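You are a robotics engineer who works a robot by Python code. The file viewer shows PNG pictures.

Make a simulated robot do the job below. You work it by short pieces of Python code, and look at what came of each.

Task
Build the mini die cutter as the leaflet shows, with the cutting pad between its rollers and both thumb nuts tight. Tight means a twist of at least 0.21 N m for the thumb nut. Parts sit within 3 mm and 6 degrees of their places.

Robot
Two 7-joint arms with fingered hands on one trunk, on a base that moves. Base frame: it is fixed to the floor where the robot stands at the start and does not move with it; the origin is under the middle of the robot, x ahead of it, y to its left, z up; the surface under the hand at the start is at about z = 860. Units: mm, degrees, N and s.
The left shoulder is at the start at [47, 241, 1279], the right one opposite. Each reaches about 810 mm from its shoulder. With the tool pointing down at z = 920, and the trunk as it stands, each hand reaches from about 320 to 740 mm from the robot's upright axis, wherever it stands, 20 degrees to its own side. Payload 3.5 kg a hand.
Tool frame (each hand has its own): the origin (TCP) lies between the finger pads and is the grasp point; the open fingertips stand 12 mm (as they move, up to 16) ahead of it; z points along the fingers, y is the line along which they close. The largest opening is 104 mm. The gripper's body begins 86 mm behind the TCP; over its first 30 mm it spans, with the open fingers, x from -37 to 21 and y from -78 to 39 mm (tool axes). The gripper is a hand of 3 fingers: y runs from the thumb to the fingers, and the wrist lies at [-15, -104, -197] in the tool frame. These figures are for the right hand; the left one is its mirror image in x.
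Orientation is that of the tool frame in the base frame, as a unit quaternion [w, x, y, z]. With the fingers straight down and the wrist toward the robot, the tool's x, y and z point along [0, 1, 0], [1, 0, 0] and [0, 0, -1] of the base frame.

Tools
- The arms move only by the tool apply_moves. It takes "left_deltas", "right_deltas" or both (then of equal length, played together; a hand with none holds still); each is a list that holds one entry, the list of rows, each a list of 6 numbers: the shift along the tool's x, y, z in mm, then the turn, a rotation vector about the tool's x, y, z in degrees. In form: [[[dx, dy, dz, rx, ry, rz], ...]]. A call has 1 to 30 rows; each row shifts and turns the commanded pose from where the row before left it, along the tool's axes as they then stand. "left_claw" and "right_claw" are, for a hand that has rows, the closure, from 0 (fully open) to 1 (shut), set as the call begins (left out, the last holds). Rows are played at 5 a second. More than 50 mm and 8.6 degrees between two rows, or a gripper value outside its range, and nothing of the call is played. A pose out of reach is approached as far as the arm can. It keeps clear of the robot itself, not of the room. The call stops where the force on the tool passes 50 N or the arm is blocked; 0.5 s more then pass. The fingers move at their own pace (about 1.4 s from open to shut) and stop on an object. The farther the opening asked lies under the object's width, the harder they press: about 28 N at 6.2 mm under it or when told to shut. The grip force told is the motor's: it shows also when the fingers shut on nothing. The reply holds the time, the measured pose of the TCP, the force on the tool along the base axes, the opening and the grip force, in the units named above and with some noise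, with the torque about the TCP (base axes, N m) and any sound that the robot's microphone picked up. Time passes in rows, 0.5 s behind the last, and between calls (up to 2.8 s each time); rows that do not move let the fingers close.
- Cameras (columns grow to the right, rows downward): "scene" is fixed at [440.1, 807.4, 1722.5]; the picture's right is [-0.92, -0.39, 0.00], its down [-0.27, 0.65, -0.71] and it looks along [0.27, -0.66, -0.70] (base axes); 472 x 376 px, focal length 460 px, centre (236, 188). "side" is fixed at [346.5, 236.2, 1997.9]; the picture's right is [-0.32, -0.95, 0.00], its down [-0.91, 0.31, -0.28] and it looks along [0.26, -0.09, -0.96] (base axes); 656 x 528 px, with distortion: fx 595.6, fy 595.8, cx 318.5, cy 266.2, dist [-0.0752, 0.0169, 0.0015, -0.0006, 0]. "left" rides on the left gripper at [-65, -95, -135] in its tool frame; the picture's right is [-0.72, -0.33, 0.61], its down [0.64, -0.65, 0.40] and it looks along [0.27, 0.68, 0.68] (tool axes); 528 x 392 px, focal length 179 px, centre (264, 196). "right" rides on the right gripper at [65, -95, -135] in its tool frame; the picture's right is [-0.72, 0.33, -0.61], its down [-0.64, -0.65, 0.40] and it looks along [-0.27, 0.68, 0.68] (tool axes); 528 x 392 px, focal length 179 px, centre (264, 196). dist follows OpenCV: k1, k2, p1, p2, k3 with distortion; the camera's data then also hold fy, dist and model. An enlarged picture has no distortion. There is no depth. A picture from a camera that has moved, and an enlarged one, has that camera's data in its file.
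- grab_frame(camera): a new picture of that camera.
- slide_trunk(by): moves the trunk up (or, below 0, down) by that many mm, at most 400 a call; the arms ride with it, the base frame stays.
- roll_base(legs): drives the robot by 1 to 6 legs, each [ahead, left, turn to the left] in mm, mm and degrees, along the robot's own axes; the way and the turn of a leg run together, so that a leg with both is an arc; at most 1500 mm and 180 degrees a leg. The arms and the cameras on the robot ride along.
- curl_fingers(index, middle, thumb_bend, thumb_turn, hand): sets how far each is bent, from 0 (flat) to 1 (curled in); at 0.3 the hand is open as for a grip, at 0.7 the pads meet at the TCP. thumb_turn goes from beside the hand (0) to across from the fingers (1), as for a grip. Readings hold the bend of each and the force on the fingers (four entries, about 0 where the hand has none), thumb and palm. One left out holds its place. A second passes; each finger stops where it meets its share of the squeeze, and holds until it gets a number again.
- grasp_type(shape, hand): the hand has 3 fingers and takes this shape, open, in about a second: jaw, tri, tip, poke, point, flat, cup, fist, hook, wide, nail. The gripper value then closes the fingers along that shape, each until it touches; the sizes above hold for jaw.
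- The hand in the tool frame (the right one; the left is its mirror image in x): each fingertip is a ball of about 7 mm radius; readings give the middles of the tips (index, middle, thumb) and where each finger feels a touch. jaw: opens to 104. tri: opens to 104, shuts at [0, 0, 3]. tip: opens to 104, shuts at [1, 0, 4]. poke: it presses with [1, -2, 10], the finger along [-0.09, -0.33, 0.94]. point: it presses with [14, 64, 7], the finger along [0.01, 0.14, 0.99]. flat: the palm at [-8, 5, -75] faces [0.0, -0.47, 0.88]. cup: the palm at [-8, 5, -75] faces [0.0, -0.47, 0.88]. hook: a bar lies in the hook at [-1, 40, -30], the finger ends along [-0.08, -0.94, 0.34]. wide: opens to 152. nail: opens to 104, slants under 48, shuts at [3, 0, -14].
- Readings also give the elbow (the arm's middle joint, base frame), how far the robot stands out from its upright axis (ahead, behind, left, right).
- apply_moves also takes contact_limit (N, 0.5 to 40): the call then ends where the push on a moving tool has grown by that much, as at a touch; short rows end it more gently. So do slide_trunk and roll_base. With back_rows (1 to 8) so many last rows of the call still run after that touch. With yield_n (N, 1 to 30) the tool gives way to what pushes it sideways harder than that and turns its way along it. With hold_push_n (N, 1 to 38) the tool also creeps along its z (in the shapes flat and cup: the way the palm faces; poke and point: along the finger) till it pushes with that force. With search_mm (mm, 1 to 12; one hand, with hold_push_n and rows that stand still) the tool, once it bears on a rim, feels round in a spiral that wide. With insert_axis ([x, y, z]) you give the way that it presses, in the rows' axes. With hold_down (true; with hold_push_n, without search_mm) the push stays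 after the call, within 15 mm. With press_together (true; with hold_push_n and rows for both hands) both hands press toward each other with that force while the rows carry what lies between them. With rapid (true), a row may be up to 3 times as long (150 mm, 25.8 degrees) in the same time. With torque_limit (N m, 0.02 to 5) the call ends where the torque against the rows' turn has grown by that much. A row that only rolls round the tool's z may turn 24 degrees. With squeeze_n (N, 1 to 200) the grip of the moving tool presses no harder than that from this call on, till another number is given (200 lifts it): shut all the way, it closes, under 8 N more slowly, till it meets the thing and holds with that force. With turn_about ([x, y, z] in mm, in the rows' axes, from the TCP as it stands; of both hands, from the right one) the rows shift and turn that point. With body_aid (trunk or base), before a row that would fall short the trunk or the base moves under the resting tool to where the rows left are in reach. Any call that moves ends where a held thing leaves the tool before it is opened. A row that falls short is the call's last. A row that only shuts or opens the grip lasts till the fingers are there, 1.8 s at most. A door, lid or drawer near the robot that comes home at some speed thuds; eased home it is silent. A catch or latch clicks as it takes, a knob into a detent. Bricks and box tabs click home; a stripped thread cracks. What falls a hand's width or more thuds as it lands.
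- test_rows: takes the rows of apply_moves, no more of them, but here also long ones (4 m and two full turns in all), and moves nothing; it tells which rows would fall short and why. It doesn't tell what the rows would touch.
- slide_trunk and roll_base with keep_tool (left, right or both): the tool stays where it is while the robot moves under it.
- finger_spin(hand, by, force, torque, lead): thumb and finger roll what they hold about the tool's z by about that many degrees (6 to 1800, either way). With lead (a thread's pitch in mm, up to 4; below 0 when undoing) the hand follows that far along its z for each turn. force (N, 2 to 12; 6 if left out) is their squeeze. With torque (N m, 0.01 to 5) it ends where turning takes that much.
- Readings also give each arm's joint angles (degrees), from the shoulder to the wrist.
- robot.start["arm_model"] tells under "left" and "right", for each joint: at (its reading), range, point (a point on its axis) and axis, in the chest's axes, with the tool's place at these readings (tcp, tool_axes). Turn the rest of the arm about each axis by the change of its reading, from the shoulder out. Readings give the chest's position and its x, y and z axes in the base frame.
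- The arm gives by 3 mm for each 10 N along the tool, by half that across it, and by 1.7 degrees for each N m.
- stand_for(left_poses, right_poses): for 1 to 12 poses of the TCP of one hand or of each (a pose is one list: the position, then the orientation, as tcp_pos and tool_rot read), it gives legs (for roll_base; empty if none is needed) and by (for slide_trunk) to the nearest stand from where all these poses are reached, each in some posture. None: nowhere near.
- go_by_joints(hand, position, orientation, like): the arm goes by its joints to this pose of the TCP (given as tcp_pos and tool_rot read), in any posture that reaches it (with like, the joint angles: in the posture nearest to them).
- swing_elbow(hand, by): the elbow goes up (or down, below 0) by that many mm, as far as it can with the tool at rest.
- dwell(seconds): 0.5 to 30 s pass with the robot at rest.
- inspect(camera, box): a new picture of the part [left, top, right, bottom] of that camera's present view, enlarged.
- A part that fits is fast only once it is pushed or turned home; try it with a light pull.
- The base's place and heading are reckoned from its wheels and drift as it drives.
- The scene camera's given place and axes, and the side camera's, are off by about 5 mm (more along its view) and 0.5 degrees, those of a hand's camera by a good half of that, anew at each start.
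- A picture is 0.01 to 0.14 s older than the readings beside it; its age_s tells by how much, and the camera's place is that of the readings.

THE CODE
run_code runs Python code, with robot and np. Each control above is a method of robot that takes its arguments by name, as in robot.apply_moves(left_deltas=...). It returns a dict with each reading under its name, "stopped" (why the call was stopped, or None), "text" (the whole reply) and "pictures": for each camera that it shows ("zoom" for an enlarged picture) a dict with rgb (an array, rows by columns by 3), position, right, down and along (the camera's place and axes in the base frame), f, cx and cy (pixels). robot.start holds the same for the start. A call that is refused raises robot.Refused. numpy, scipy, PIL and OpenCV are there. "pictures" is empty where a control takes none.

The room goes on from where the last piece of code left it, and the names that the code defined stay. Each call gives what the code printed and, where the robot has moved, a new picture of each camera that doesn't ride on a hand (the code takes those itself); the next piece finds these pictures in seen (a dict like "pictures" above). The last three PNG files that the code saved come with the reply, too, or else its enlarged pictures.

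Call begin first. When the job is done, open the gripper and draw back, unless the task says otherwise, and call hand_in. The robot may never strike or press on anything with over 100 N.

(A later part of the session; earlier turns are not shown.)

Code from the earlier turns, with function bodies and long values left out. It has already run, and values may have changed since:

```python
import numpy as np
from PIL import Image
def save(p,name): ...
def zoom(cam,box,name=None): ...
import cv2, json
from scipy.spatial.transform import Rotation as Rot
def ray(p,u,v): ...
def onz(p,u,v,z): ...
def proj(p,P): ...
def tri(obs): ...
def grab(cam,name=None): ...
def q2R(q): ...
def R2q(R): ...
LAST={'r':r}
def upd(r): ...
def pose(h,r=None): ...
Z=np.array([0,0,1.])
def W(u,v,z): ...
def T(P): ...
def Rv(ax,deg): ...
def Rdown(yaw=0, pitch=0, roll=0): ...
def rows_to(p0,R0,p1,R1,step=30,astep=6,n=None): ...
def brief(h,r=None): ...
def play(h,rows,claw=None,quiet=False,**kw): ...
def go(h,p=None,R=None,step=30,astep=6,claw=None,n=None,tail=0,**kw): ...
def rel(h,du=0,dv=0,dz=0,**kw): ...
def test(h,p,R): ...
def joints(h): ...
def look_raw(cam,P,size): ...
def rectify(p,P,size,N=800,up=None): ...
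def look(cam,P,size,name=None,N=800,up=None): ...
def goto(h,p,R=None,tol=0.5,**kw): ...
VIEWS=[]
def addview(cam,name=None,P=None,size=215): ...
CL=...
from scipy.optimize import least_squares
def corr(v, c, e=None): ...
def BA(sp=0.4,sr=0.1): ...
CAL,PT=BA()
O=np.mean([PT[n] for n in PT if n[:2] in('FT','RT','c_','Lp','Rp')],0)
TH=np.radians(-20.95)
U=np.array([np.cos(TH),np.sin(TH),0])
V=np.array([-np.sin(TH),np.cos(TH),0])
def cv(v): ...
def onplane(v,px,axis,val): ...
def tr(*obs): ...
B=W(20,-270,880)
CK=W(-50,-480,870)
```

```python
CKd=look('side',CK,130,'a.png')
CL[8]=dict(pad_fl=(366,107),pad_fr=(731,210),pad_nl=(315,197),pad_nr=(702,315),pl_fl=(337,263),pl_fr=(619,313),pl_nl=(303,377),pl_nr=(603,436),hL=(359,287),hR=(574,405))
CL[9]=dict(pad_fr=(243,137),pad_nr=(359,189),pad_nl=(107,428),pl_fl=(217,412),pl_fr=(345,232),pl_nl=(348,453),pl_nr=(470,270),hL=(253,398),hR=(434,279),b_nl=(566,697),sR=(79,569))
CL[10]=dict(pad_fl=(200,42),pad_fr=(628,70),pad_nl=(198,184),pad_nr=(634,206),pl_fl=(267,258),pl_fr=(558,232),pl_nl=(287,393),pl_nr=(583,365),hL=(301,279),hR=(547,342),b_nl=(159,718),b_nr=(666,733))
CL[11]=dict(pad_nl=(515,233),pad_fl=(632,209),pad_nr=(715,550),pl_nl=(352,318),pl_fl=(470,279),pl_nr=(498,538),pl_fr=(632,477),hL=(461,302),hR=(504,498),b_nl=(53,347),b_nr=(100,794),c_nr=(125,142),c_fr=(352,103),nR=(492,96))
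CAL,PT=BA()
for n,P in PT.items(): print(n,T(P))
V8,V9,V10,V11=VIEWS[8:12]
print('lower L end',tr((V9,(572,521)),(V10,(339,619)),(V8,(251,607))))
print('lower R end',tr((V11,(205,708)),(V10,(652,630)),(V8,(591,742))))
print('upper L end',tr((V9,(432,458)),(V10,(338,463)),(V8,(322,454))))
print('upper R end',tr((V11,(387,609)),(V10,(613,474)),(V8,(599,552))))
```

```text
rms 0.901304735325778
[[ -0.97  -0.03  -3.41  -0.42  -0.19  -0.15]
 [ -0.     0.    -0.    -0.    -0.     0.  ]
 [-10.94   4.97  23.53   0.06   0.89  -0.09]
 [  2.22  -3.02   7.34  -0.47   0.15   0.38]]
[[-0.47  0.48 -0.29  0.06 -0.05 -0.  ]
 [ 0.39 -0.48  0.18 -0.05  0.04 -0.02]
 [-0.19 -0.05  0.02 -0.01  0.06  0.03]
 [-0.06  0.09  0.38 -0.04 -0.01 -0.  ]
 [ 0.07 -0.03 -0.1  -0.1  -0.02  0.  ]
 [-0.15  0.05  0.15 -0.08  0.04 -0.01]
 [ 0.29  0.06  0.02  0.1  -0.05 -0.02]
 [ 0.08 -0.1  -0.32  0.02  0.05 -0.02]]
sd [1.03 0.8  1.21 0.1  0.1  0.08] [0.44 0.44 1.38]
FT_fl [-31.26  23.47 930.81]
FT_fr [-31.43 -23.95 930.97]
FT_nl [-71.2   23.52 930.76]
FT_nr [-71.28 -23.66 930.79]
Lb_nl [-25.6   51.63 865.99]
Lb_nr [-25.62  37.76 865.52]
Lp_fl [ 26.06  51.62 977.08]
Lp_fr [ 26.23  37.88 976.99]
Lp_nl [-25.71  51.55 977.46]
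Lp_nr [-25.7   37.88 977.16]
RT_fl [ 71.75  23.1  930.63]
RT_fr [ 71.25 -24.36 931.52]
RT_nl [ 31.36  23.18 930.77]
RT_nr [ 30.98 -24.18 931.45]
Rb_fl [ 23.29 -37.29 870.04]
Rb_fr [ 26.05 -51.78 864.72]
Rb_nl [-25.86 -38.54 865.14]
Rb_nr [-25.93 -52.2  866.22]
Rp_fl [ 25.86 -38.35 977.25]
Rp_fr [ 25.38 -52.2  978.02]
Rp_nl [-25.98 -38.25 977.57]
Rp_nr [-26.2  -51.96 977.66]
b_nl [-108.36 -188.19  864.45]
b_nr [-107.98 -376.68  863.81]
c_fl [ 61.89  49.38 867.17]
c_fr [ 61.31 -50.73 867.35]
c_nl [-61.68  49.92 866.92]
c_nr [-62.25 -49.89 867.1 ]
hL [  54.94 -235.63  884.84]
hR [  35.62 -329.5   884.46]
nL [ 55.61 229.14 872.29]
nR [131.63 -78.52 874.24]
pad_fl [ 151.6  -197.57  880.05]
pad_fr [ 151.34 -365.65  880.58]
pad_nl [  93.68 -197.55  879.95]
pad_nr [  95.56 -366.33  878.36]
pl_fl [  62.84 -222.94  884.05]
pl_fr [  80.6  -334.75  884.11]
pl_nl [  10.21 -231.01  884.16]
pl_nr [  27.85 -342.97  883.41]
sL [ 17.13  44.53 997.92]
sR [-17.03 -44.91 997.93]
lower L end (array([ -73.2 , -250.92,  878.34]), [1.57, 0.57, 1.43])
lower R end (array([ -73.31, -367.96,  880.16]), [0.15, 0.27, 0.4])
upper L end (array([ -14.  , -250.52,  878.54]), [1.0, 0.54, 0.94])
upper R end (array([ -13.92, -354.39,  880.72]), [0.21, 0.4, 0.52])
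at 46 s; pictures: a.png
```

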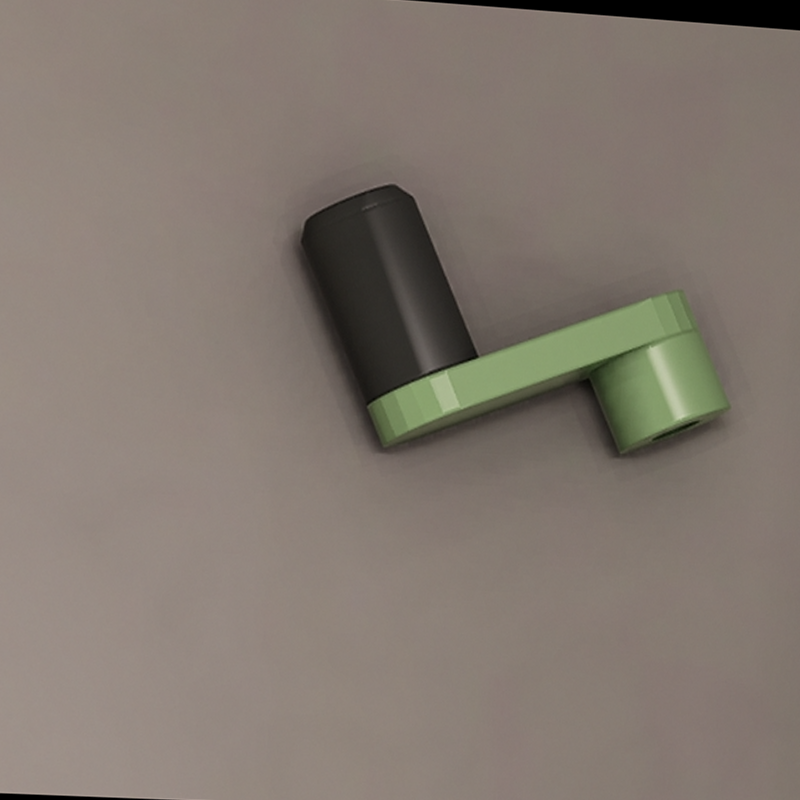

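```python
def corr(v,c,e=None):
    raw=v.get('raw',v); Rc=np.array([raw['right'],raw['down'],raw['along']],float).T
    s=1+(c[6]/100 if len(c)>6 else 0)
    dR=Rot.from_rotvec(Rc@np.radians(c[3:6])).as_matrix()@Rc@np.diag([s,s,1])@np.linalg.inv(Rc); pos=np.array(v['position'])+Rc@c[:3]
    if e is not None:
        dR=Rot.from_rotvec(np.radians(e[3:6])).as_matrix()@dR; pos=pos+e[:3]
    w=dict(v); w['position']=pos
    for k in('right','down','along'): w[k]=dR@np.array(v[k])
    return w
def BA(sp=0.4,sr=0.1,sf=1.0):
    names=sorted({n for c in CL.values() for n in c if sum(n in d for d in CL.values())>1})
    P0=np.array([tri([(VIEWS[i],*c[n]) for i,c in CL.items() if n in c])[0] for n in names])
    cams=['right','left','scene','side']; hv=[i for i in CL if VIEWS[i]['cam'] in('right','left')]
    def unpack(x): return x[:28].reshape(4,7),x[28:28+6*len(hv)].reshape(-1,6),x[28+6*len(hv):].reshape(-1,3)
    def res(x,rep=False):
        C,E,P=unpack(x);out=[]
        for i,c in CL.items():
            v=VIEWS[i];w=corr(v,C[cams.index(v['cam'])],E[hv.index(i)] if i in hv else None)
            Ri=np.linalg.inv(np.array([w['right'],w['down'],w['along']]))
            idx=[names.index(n) for n in c if n in names];uv=np.array([c[n] for n in c if n in names])
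            q=(P[idx]-w['position'])@Ri
            out.append(((q[:,:2]/q[:,2:]*w['f']+[w['cx'],w['cy']])-uv).ravel()/1.0)
            if rep: print(i,v['cam'],round(float(np.sqrt(np.mean(out[-1]**2))),2),end='; ')
        out.append((C[:2]/[3,3,3,.3,.3,.3,sf]).ravel());out.append((C[2:]/[10,10,12,.8,.8,.8,sf]).ravel());out.append((E/[sp,sp,sp,sr,sr,sr]).ravel())
        return np.concatenate(out)
    s=least_squares(res,np.r_[np.zeros(28+6*len(hv)),P0.ravel()],loss='soft_l1',f_scale=2)
    res(s.x,True)
    C,E,P=unpack(s.x);print('rms',np.sqrt(np.mean(s.fun**2)));print(C);print(E)
    cov=np.linalg.inv(s.jac.T@s.jac);sd=np.sqrt(np.diag(cov));print('sd',sd[:7],sd[-3:])
    return dict(zip(cams,C)),dict(zip(names,P))
CAL,PT=BA()
for n,P in PT.items():
    if n[0] in 'cbhnps' or n[:2]=='FT': print(n,T(P))
print('lower L end',tr((V9,(572,521)),(V10,(339,619)),(V8,(251,607))))
print('lower R end',tr((V11,(205,708)),(V10,(652,630)),(V8,(591,742))))
print('upper L end',tr((V9,(432,458)),(V10,(338,463)),(V8,(322,454))))
print('upper R end',tr((V11,(387,609)),(V10,(613,474)),(V8,(599,552))))
```

```text
0 right 1.3; 1 scene 1.03; 2 right 0.64; 3 right 0.68; 4 right 0.79; 5 side 0.7; 6 right 0.51; 7 right 0.84; 8 right 0.84; 9 scene 1.51; 10 side 0.9; 11 right 0.88; rms 0.8894904261035649
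[[-0.9   0.02 -3.32 -0.42 -0.24 -0.16 -0.04]
 [ 0.    0.   -0.    0.   -0.   -0.    0.  ]
 [-9.28  4.47 57.32  0.02  0.81 -0.13  3.31]
 [ 2.1  -2.7  -0.12 -0.46  0.15  0.38 -0.59]]
[[-0.41  0.53 -0.34  0.06 -0.05 -0.  ]
 [ 0.43 -0.44  0.12 -0.04  0.04 -0.01]
 [-0.17 -0.05  0.01 -0.    0.06  0.02]
 [-0.04  0.03  0.41 -0.03 -0.02 -0.01]
 [ 0.06 -0.01 -0.1  -0.07 -0.01 -0.  ]
 [-0.19  0.01  0.16 -0.06  0.04  0.01]
 [ 0.23  0.03  0.09  0.06 -0.06 -0.01]
 [ 0.08 -0.07 -0.32  0.01  0.05 -0.04]]
sd [1.05 0.8  1.43 0.09 0.1  0.08 0.28] [0.44 0.44 1.39]
FT_fl [-31.26  23.56 930.58]
FT_fr [-31.39 -23.85 930.67]
FT_nl [-71.21  23.58 930.6 ]
FT_nr [-71.27 -23.59 930.57]
b_nl [-108.42 -188.19  864.04]
b_nr [-108.   -376.78  863.67]
c_fl [ 62.04  49.6  866.53]
c_fr [ 61.47 -50.51 866.73]
c_nl [-61.73  50.02 866.74]
c_nr [-62.24 -49.8  866.67]
hL [  54.98 -235.71  884.55]
hR [  35.54 -329.67  884.5 ]
nL [ 55.59 229.38 871.88]
nR [131.95 -78.35 873.56]
pad_fl [ 151.7  -197.6   879.71]
pad_fr [ 150.97 -365.62  881.2 ]
pad_nl [  93.87 -197.55  879.51]
pad_nr [  95.4  -366.49  878.57]
pl_fl [  62.91 -222.99  883.73]
pl_fr [  80.47 -334.92  884.23]
pl_nl [  10.22 -231.1   883.82]
pl_nr [  27.74 -343.17  883.51]
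sL [ 17.14  44.63 997.69]
sR [-16.95 -44.82 997.67]
lower L end (array([ -73.35, -250.98,  878.1 ]), [1.4, 0.61, 1.34])
lower R end (array([ -73.36, -368.04,  880.08]), [0.17, 0.27, 0.39])
upper L end (array([ -14.12, -250.56,  878.36]), [0.85, 0.58, 0.89])
upper R end (array([ -13.97, -354.45,  880.64]), [0.22, 0.46, 0.56])
at 46 s; pictures: none, as the robot has not moved
```

```python
goto('right',W(-90,-400,1060),Rdown(0))
R=Rdown(0,0,70); print(T(O+R[:,2]),T(O+R[:,0]))
test('right',W(-90,-220,1100),R)
```

```text
right T [ -89.95 -400.29 1061.4 ] rot(UVZ) [ 0.09 -0.06 -0.24] F [-0.52 -1.16  0.5 ] Tq [ 0.03 -0.01 -0.01] open 103.7 grip 0.0 stop None
   > right joints allow a turn about the tool's z of: [120.0, -210.0]
[-0.    0.94 -0.34] [0.   0.34 0.94]
every row is in reach
right fingertips at the last pose, as now bent (base frame): [[609.0, -23.0, 1103.0], [608.0, -28.0, 1087.0], [499.0, 16.0, 1098.0]]
at 48 s; pictures: scene, side
```

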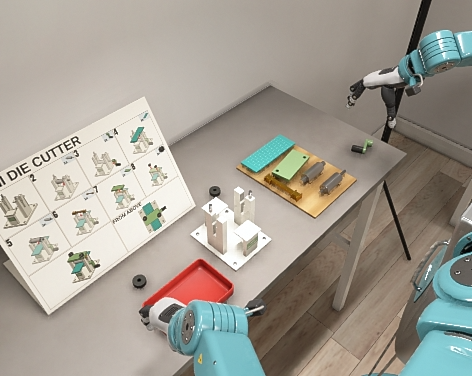

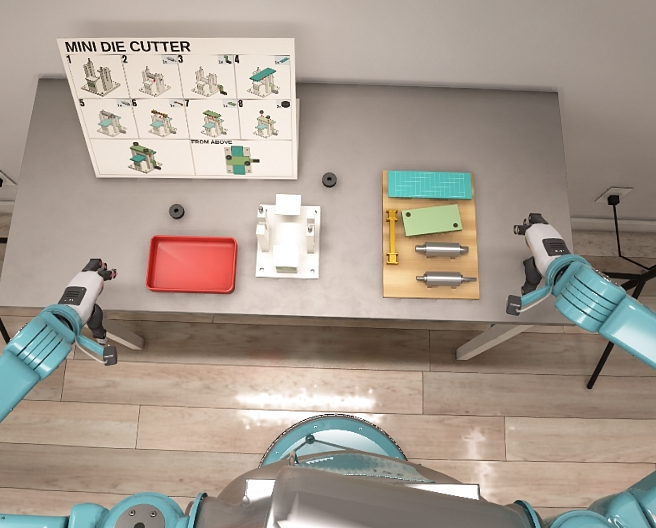

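```python
P=W(-90,-220,1100); x=np.array(V10['position'])-P; x/=np.linalg.norm(x); y=U-x*(U@x); y/=np.linalg.norm(y); R=np.column_stack([x,y,np.cross(x,y)])
goto('right',P,R,claw=0.71)
def ortho(v,P,ex,ey,half=60,s=7,grid=10):
    # picture of the plane through P spanned by ex (right), ey (down)
    w=cv(v);N=int(2*half*s)
    src=np.float32([proj(w,P+ex*a*half+ey*b*half) for a,b in[(-1,-1),(1,-1),(1,1),(-1,1)]])
    H=cv2.getPerspectiveTransform(np.float32([[0,0],[N,0],[N,N],[0,N]]),src)
    im=cv2.warpPerspective(np.asarray(v['rgb']).astype(np.uint8),H,(N,N),flags=cv2.INTER_CUBIC|cv2.WARP_INVERSE_MAP)
    if grid:
        ov=im.copy()
        for k in range(-int(half//grid)*grid,int(half)+1,grid):
            c=int(round((k+half)*s));col=(255,0,0) if k==0 else (0,80,255)
            cv2.line(ov,(c,0),(c,N),col,1);cv2.line(ov,(0,c),(N,c),col,1)
            cv2.putText(ov,str(k),(c+2,12),0,0.4,(255,255,0),1);cv2.putText(ov,str(k),(2,c-2),0,0.4,(255,255,0),1)
        im=cv2.addWeighted(ov,0.55,im,0.45,0)
    return im
def sv(im,name): Image.fromarray(im).save(name)
def prof(name):
    p,R=pose('right'); v=look('side',p-30*R[:,2],170)
    sv(ortho(v,p-30*R[:,2],R[:,1],R[:,2]),name); print(LAST['r']['right_fingertips'],LAST['r']['right_opening'])
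prof('a.png')
upd(robot.grasp_type(shape='tip',hand='right')); play('right',[[0]*6]*3,claw=0.71); prof('b.png')
upd(robot.grasp_type(shape='nail',hand='right')); play('right',[[0]*6]*3,claw=0.71); prof('c.png')
```

```text
right T [ -89.   -220.14 1098.6 ] rot(UVZ) [ 79.58 -12.31  13.97] F [0.4  0.37 0.1 ] Tq [-0.03  0.02 -0.01] open 32.0 grip 0.1 stop None
   > right joints allow a turn about the tool's z of: [20.0, -360.0]
[[6.5, 22.3, 3.3], [-11.0, 21.6, 2.1], [0.3, -22.4, 2.5]] 32.0
right T [ -89.1  -220.17 1098.5 ] rot(UVZ) [ 79.61 -12.15  13.87] F [-0.89  0.09  0.2 ] Tq [-0.01 -0.   -0.02] open 29.3 grip 0.2 stop None
   > right joints allow a turn about the tool's z of: [20.0, -360.0]
[[0.0, 21.7, 3.3], [-8.8, -3.9, -47.3], [0.6, -23.5, 2.6]] 29.3
right T [ -89.1  -220.17 1098.5 ] rot(UVZ) [ 79.61 -12.15  13.87] F [0.02 0.22 0.6 ] Tq [ 0.03  0.01 -0.01] open 30.1 grip 0.1 stop None
   > right joints allow a turn about the tool's z of: [20.0, -360.0]
[[1.6, 21.4, -14.1], [-8.8, -3.9, -47.3], [1.8, -23.2, -14.9]] 30.1
at 59 s; pictures: scene, side, a.png, b.png, c.png
```

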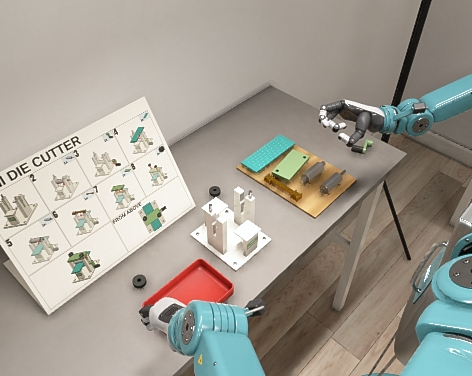

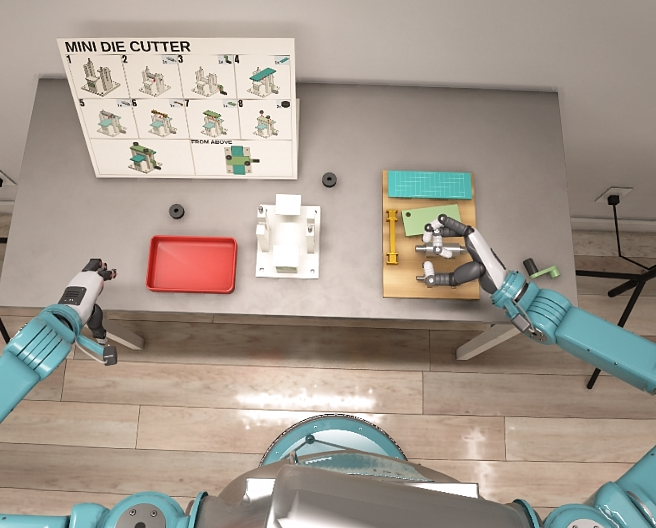

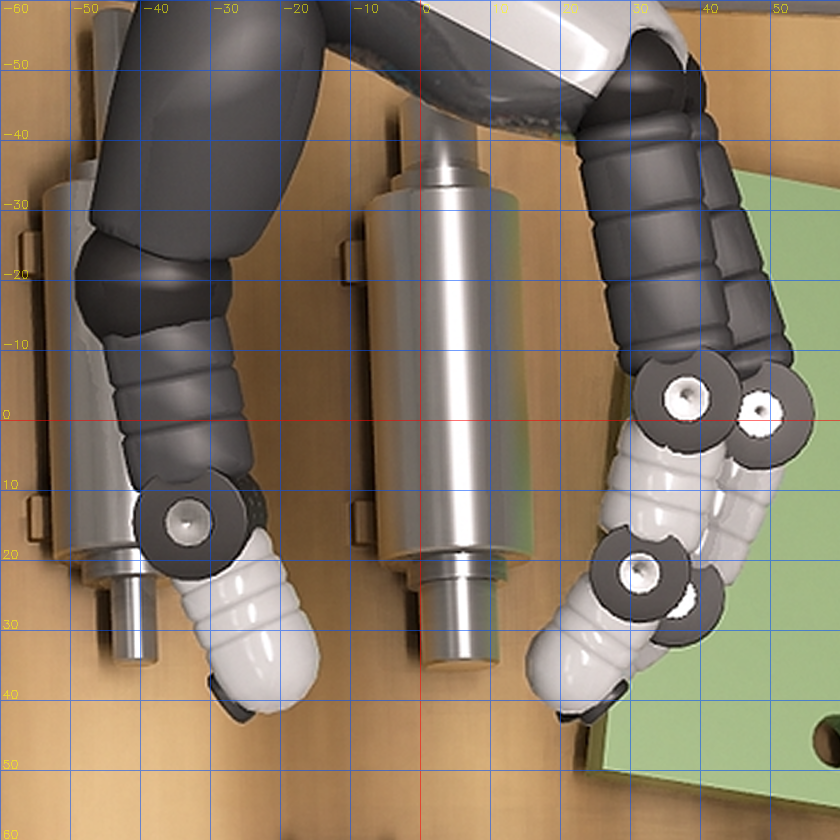

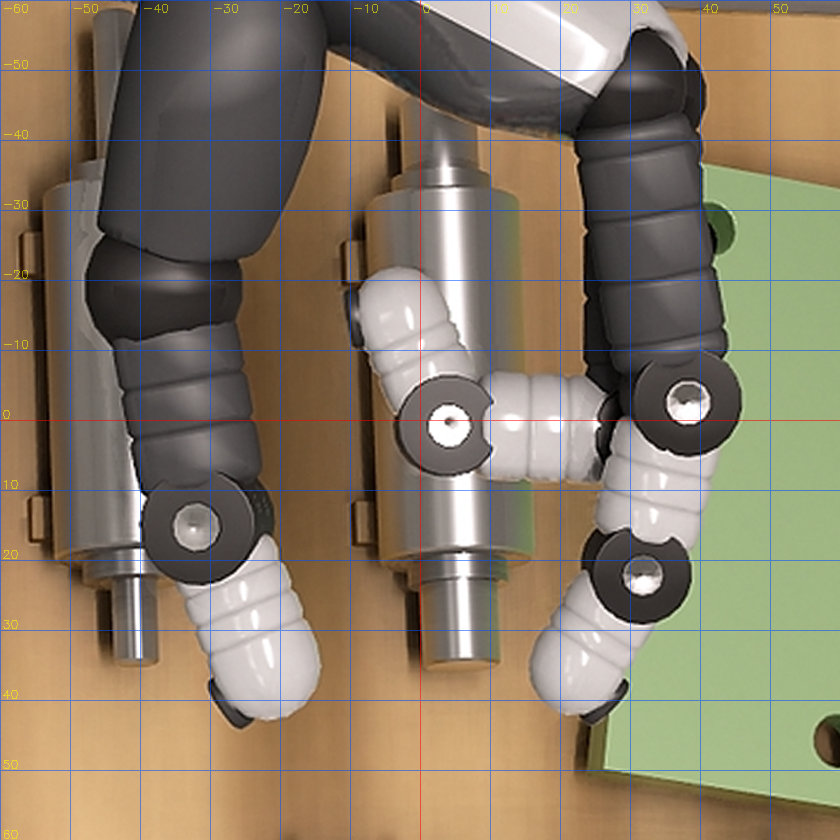

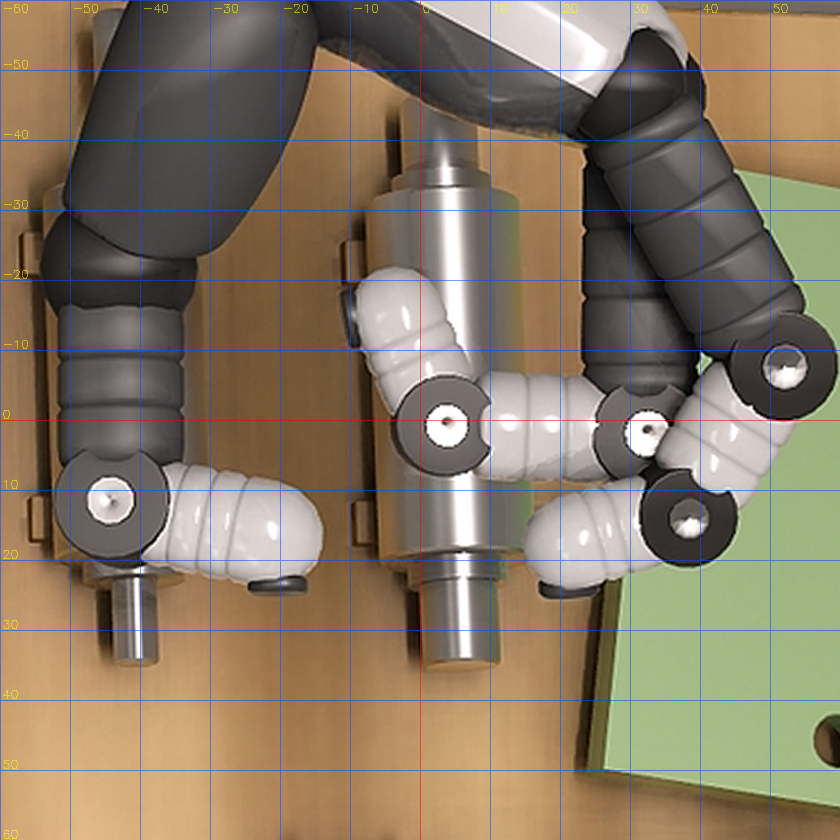

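```python
upd(robot.grasp_type(shape='jaw',hand='right'))
goto('right',W(-73,-303,1040),Rdown(0),claw=0.5)
goto('right',W(-73.3,-303,950),Rdown(0))
print(LAST['r']['right_fingertips']);joints('right')
RL=W(-73.3,-303,879)
v=look('right',RL,150,'a.png')
sv(ortho(v,RL,-V,-U,half=70,s=7),'b.png')
sv(ortho(V10,RL,-V,-U,half=70,s=7),'c.png')
```

```text
right T [ -73.36 -304.63 1041.3 ] rot(UVZ) [0.01 0.41 0.01] F [ 0.16 -0.15 -0.6 ] Tq [-0.01 -0.03 -0.01] open 51.0 grip 0.0 stop None
   > right joints allow a turn about the tool's z of: [110.0, -220.0]
right T [ -71.6  -302.78  950.1 ] rot(UVZ) [-0.06 -0.09  0.01] F [-1.81  0.81 -0.2 ] Tq [0.02 0.02 0.01] open 51.0 grip 0.0 stop None
   > right joints allow a turn about the tool's z of: [110.0, -220.0]
[[6.1, 34.1, 3.8], [-10.8, 32.1, 4.8], [0.2, -34.4, 3.6]]
right [59.3, 46.7, -74.2, 117.1, 29.7, -77.3, 70.5] elbow [-311.77 -564.88 1154.1 ]
at 67 s; pictures: scene, side, a.png, b.png, c.png
```

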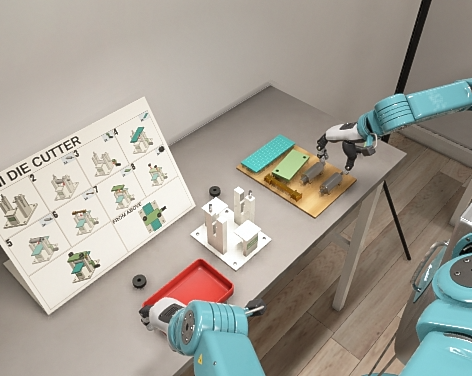

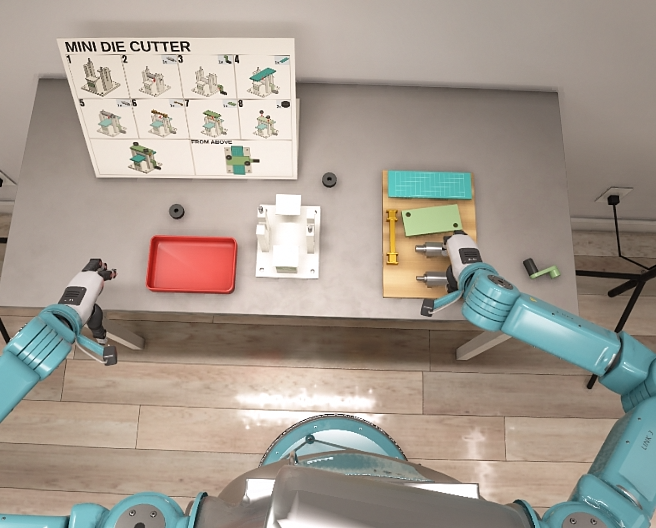

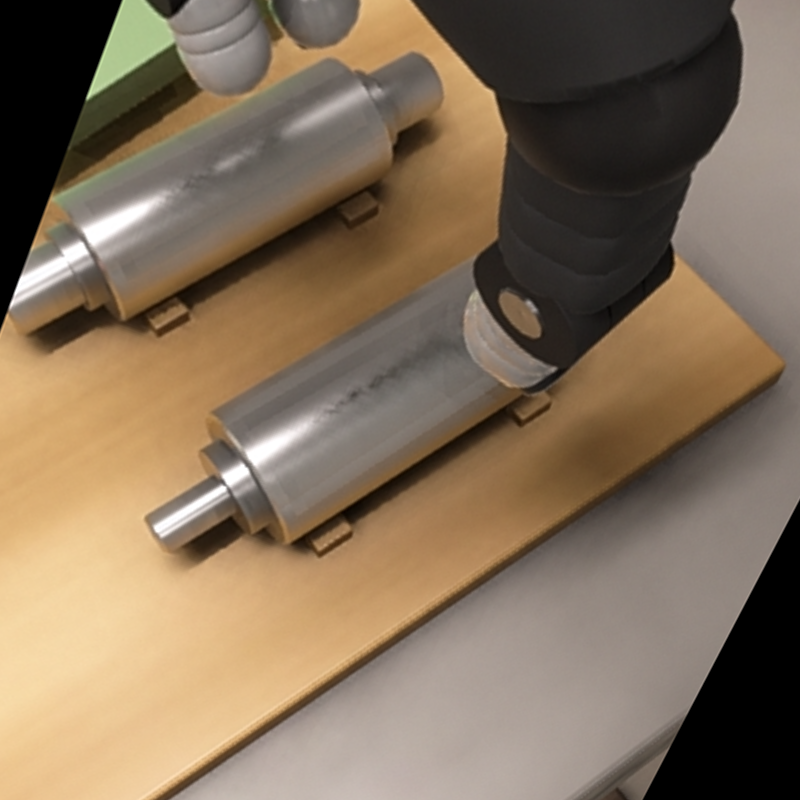

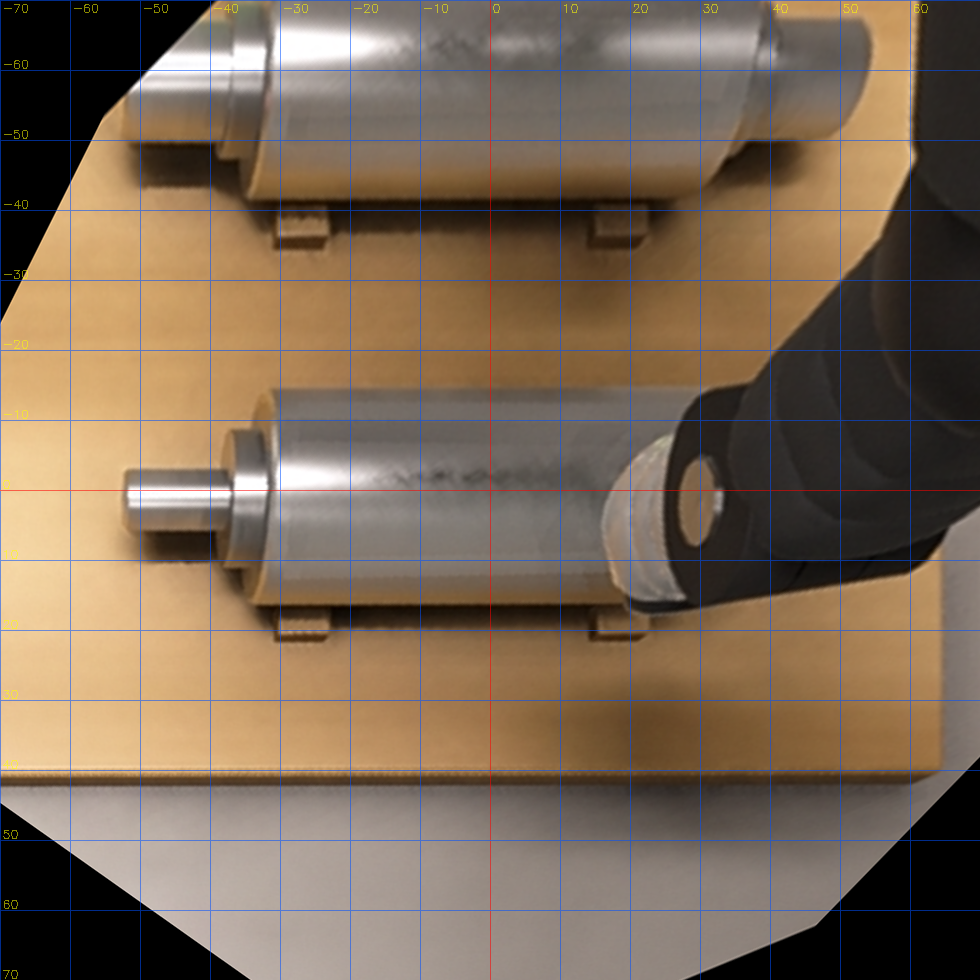

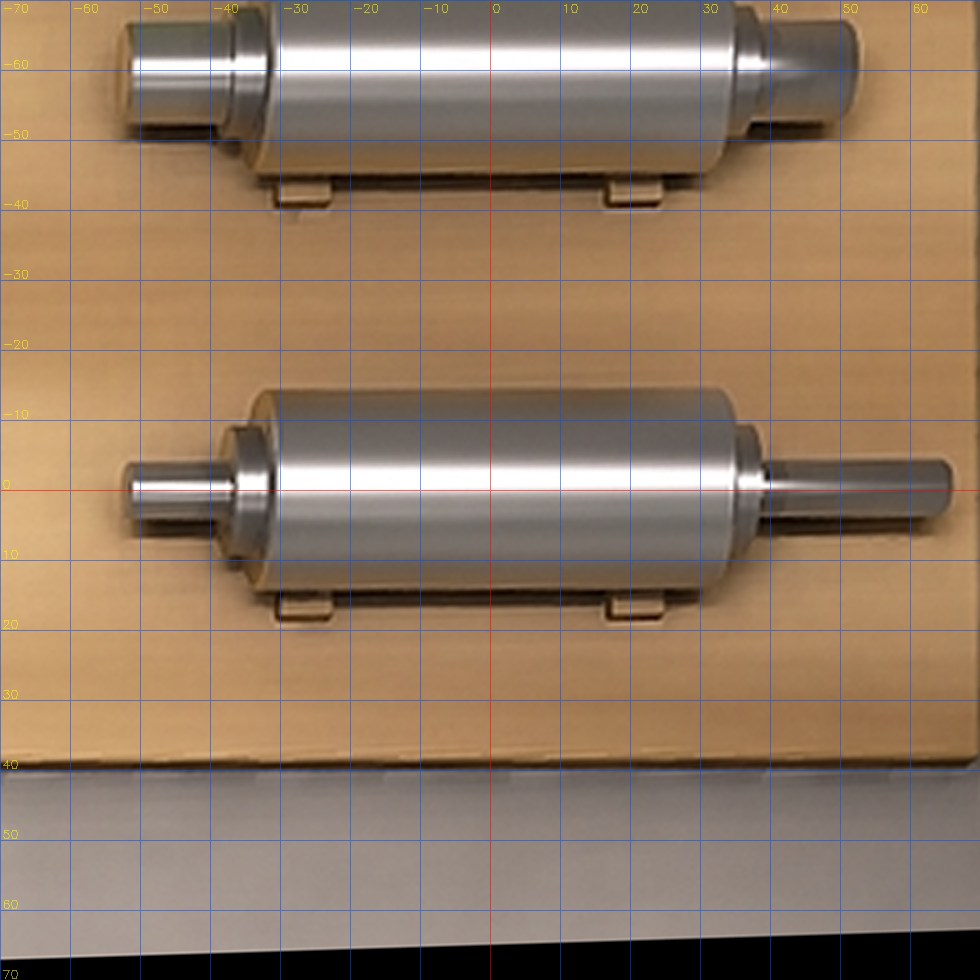

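```python
for i in range(3):
    upd(robot.dwell(seconds=0.5)); print(T(pose('right')[0]), LAST['r']['chest position'])
for d in [(-1,0,0),(-1,0,0),(0,0,-10),(0,0,-10),(0,1,0),(0,-1,0),(0,0,0)]:
    p0=T(pose('right')[0]); rel('right',*d,quiet=True); p1=T(pose('right')[0]); upd(robot.dwell(seconds=0.5)); p2=T(pose('right')[0]); print(d,p1-p0,p2-p0,p2,LAST['r']['chest position'])
```

```text
[ -71.51 -302.74  950.2 ] [184.5, 238.1, 1279.5]
[ -71.51 -302.74  950.2 ] [184.6, 238.1, 1279.5]
[ -71.51 -302.74  950.2 ] [184.6, 238.1, 1279.5]
(-1, 0, 0) [-1.13  1.28 -1.3 ] [-1.3   1.43 -1.3 ] [ -72.81 -301.31  948.9 ] [184.6, 238.1, 1279.5]
(-1, 0, 0) [-1.67 -0.96  1.5 ] [-1.63 -1.05  1.6 ] [ -74.44 -302.37  950.5 ] [184.5, 238.1, 1279.5]
(0, 0, -10) [  0.15   0.16 -10.7 ] [  0.09   0.04 -10.6 ] [ -74.35 -302.33  939.9 ] [184.6, 238.1, 1279.5]
(0, 0, -10) [-0.32 -0.01 -9.4 ] [-0.45  0.04 -9.2 ] [ -74.79 -302.29  930.7 ] [184.6, 238.1, 1279.5]
(0, 1, 0) [-0.03  0.63 -1.3 ] [-0.19  0.78 -1.4 ] [ -74.98 -301.5   929.3 ] [184.6, 238.1, 1279.5]
(0, -1, 0) [ 0.5  -1.31 -0.2 ] [ 0.31 -1.38 -0.3 ] [ -74.67 -302.88  929.  ] [184.5, 238.1, 1279.5]
(0, 0, 0) [0.06 0.13 0.  ] [0.06 0.13 0.1 ] [ -74.61 -302.75  929.1 ] [184.6, 238.1, 1279.5]
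at 76 s; pictures: scene, side
```

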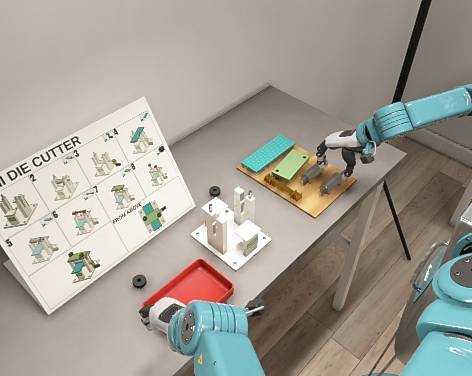

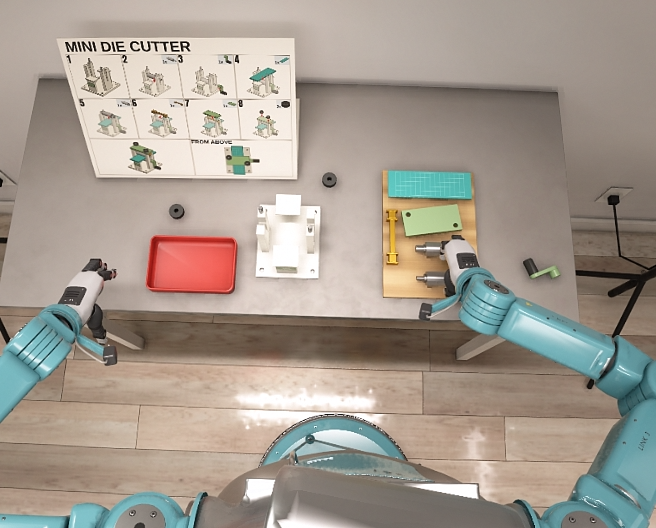

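```python
def fine(h,p,R=None,tol=0.5,it=6,gain=0.7,**kw):
    R=pose(h)[1] if R is None else R
    for i in range(it):
        p0,R0=pose(h); rv=Rot.from_matrix(R0.T@R).as_rotvec()
        if np.linalg.norm(p0-p)<tol and np.degrees(np.linalg.norm(rv))<0.35: break
        g=gain if np.linalg.norm(p0-p)<3 else 1
        r=go(h,p0+g*(p-p0),R0@Rot.from_rotvec(rv*g).as_matrix(),quiet=True,**kw)
        if r['stopped']: break
    brief(h)
def fing(h='right'):
    r=LAST['r']; print('tips',r[h+'_fingertips'],'ff',r[h+'_finger forces'],'bend',r[h+'_bend'],{k:v for k,v in r.items() if 'touch' in k})
go('right',W(-73.8,-303,905),Rdown(),claw=0.63,step=10)
go('right',W(-73.8,-303,883),Rdown(),step=5,contact_limit=5)
fine('right',W(-73.8,-303,883),Rdown(),tol=0.7,contact_limit=5);fing()
play('right',[[0]*6]*4,claw=1.0);fing()
RLpick=pose('right')
look('right',W(-73.8,-303,878),150,'a.png');look('scene',W(-73.8,-303,890),150,'b.png');
```

```text
right T [ -72.16 -303.    904.  ] rot(UVZ) [-0.06 -0.09  0.01] F [0.15 0.16 0.2 ] Tq [ 0.03  0.01 -0.02] open 38.5 grip 0.1 stop None
   > right joints allow a turn about the tool's z of: [120.0, -210.0]
right T [ -75.94 -303.48  885.1 ] rot(UVZ) [0.26 0.38 0.01] F [0.16 0.7  0.3 ] Tq [ 0.01 -0.01  0.01] open 39.0 grip 0.2 stop None
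   > right joints allow a turn about the tool's z of: [120.0, -210.0]
right T [ -73.54 -303.31  882.4 ] rot(UVZ) [-0.06  0.32 -0.08] F [-3.35 -0.21  3.3 ] Tq [-0.05 -0.1  -0.03] open 39.4 grip 0.2 stop None
   > right joints allow a turn about the tool's z of: [120.0, -50.0]
tips [[5.7, 26.6, 3.6], [-11.2, 25.7, 4.5], [-0.2, -27.3, 3.4]] ff [0.0, 3.4, 0.0, 0.1, 0.0, 0.1] bend [0.55, 0.55, 0.55, 1.0] {'right_touch': [None, [-11.2, 48.1, -5.4], None]}
right T [ -73.68 -303.79  881.9 ] rot(UVZ) [0.01 0.41 0.17] F [-0.58  0.96 -0.3 ] Tq [ 0.04 -0.04  0.06] open 21.2 grip 27.6 stop None
   > right joints allow a turn about the tool's z of: [120.0, -50.0]
tips [[3.8, 17.6, 3.2], [-10.8, 18.5, 3.3], [1.1, -18.1, 2.8]] ff [16.3, 8.9, 0.0, 0.1, 26.5, 0.0] bend [0.63, 0.62, 0.61, 1.0] {'right_touch': [[4.4, 13.7, 3.6], [-11.3, 13.4, 2.9], [0.4, -14.4, 2.1]]}
at 84 s; pictures: scene, side, a.png, b.png
```

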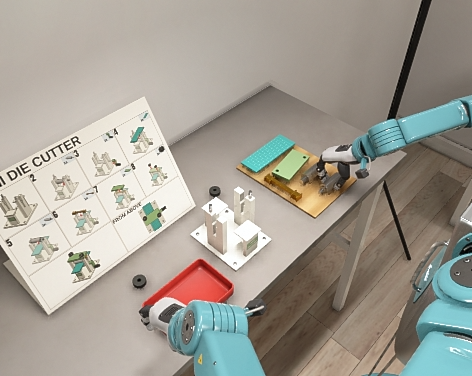

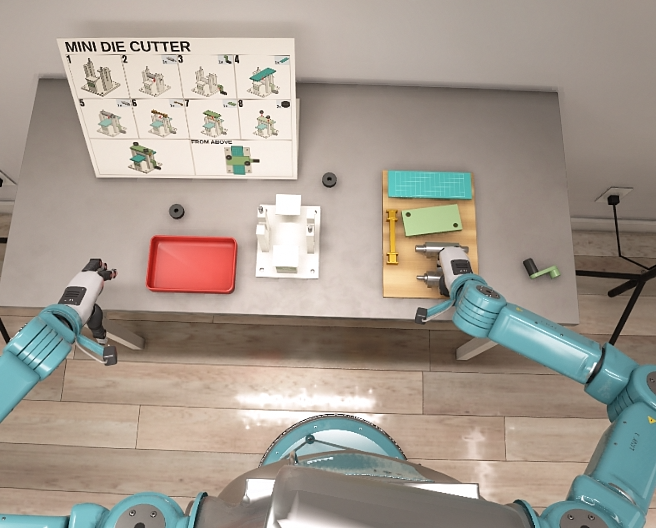

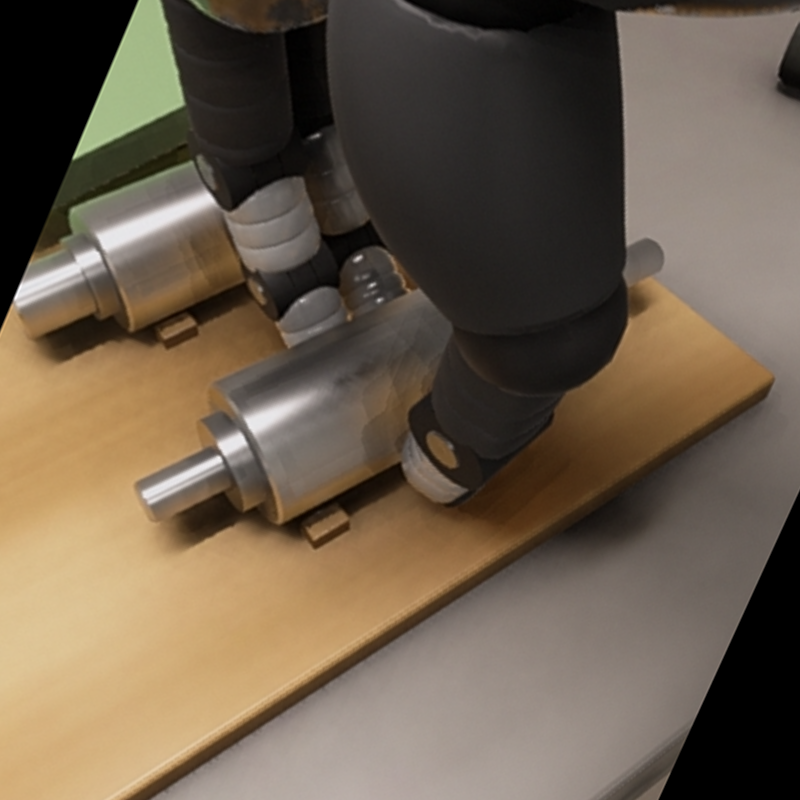

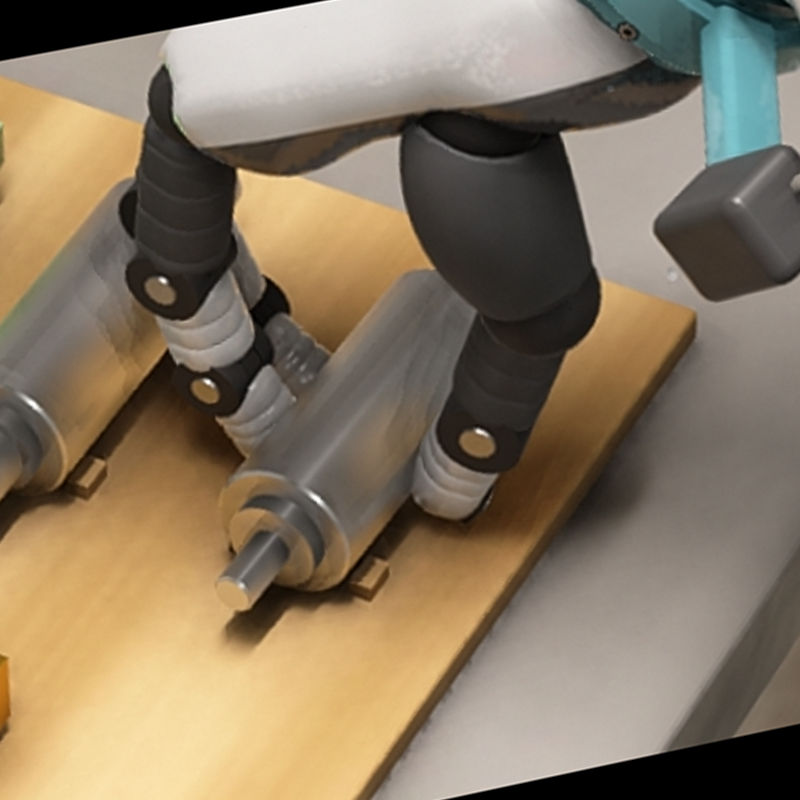

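```python
def circ(c,ax,r,n=40):
    ax=np.array(ax,float);ax/=np.linalg.norm(ax);a=np.cross(ax,[0.3,0.5,0.81]);a/=np.linalg.norm(a);b=np.cross(ax,a)
    return [np.array(c)+r*(np.cos(t)*a+np.sin(t)*b) for t in np.linspace(0,2*np.pi,n)]
def draw(v,lines,name=None,col=(255,0,0),im=None):
    w=cv(v); im=np.ascontiguousarray(np.asarray(v['rgb']).astype(np.uint8)).copy() if im is None else im
    for L in lines:
        pts=np.array([proj(w,P) for P in L]); cv2.polylines(im,[np.round(pts*16).astype(np.int32)],False,col,1,cv2.LINE_AA,4)
    if name: sv(im,name)
    return im
def roller(c,ax,lower=True):
    rs=4 if lower else 7
    return [circ(c+ax*s,ax,r) for s,r in[(52,rs),(37.5,rs),(37.5,9.5),(33,9.5),(33,14),(-33,14),(-37.5,9.5),(-65.5 if lower else -52,rs)]]
def box(lo,hi,f=None):
    f=f or (lambda p:W(*p)); c=[[lo,hi][(i>>k)&1][k] for i in range(8) for k in range(3)]; c=np.array(c,float).reshape(8,3)
    return [[f(c[i]),f(c[j])] for i in range(8) for j in range(i) if bin(i^j).count('1')==1]
def frame_lines():
    L=[]
    for vv in(52,38,-38,-52):
        L.append([W(a,vv,z) for a,z in[(-26,866),(-26,977.3),(-9.5,977.3),(-7.6,975),(-7.6,949),(-4.3,945.3),(-4.3,912.5),(4.3,912.5),(4.3,945.3),(7.6,949),(7.6,975),(9.5,977.3),(26,977.3),(26,866)]])
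    for s in(1,-1): L.append([W(s*a,b,930.6) for a,b in[(31.3,24),(71.3,24),(71.3,-24),(31.3,-24),(31.3,24)]]); L.append(circ(W(s*17,s*45,997.7),Z,3.3))
    return L
p,R=RLpick; cT=R.T@(W(-73.8,-303,878)-p); aT=R.T@V; print(cT,aT)
v0=look('right',p+R@cT,150); draw(v0,roller(p+R@cT,R@aT),'a.png')
rel('right',0,0,24,step=6); rel('right',0,0,60,step=15)
upd(robot.dwell(seconds=1));brief('right');fing()
p,R=pose('right'); v=look('right',p+R@cT,150); draw(v,roller(p+R@cT,R@aT),'b.png')
v2=look('scene',p+R@cT,150); draw(v2,roller(p+R@cT,R@aT),'c.png');
```

```text
[ 0.79 -0.09  3.9 ] [1. 0. 0.]
right T [ -72.9  -304.14  906.2 ] rot(UVZ) [ 0.07  0.51 -0.08] F [-0.33  0.3  -2.8 ] Tq [-0.    0.01  0.  ] open 20.4 grip 27.4 stop None
   > right joints allow a turn about the tool's z of: [120.0, -210.0]
right T [ -75.46 -303.61  964.9 ] rot(UVZ) [ 0.07  0.51 -0.08] F [ 0.52 -0.23 -3.5 ] Tq [-0.01 -0.03 -0.01] open 19.8 grip 28.2 stop None
   > right joints allow a turn about the tool's z of: [110.0, -220.0]
right T [ -75.5  -303.52  964.9 ] rot(UVZ) [ 0.07  0.51 -0.08] F [-0.36 -0.46 -4.2 ] Tq [-0.02  0.   -0.07] open 19.8 grip 28.3 stop None
tips [[3.9, 17.9, 3.3], [-11.5, 16.9, 4.2], [-1.3, -18.0, 3.3]] ff [17.3, 10.2, 0.0, 0.0, 27.2, 0.0] bend [0.62, 0.62, 0.62, 1.0] {'right_touch': [[4.0, 13.8, 3.2], [-11.7, 14.1, 2.6], [-0.4, -14.2, 1.9]]}
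at 88 s; pictures: scene, side, a.png, b.png, c.png
```

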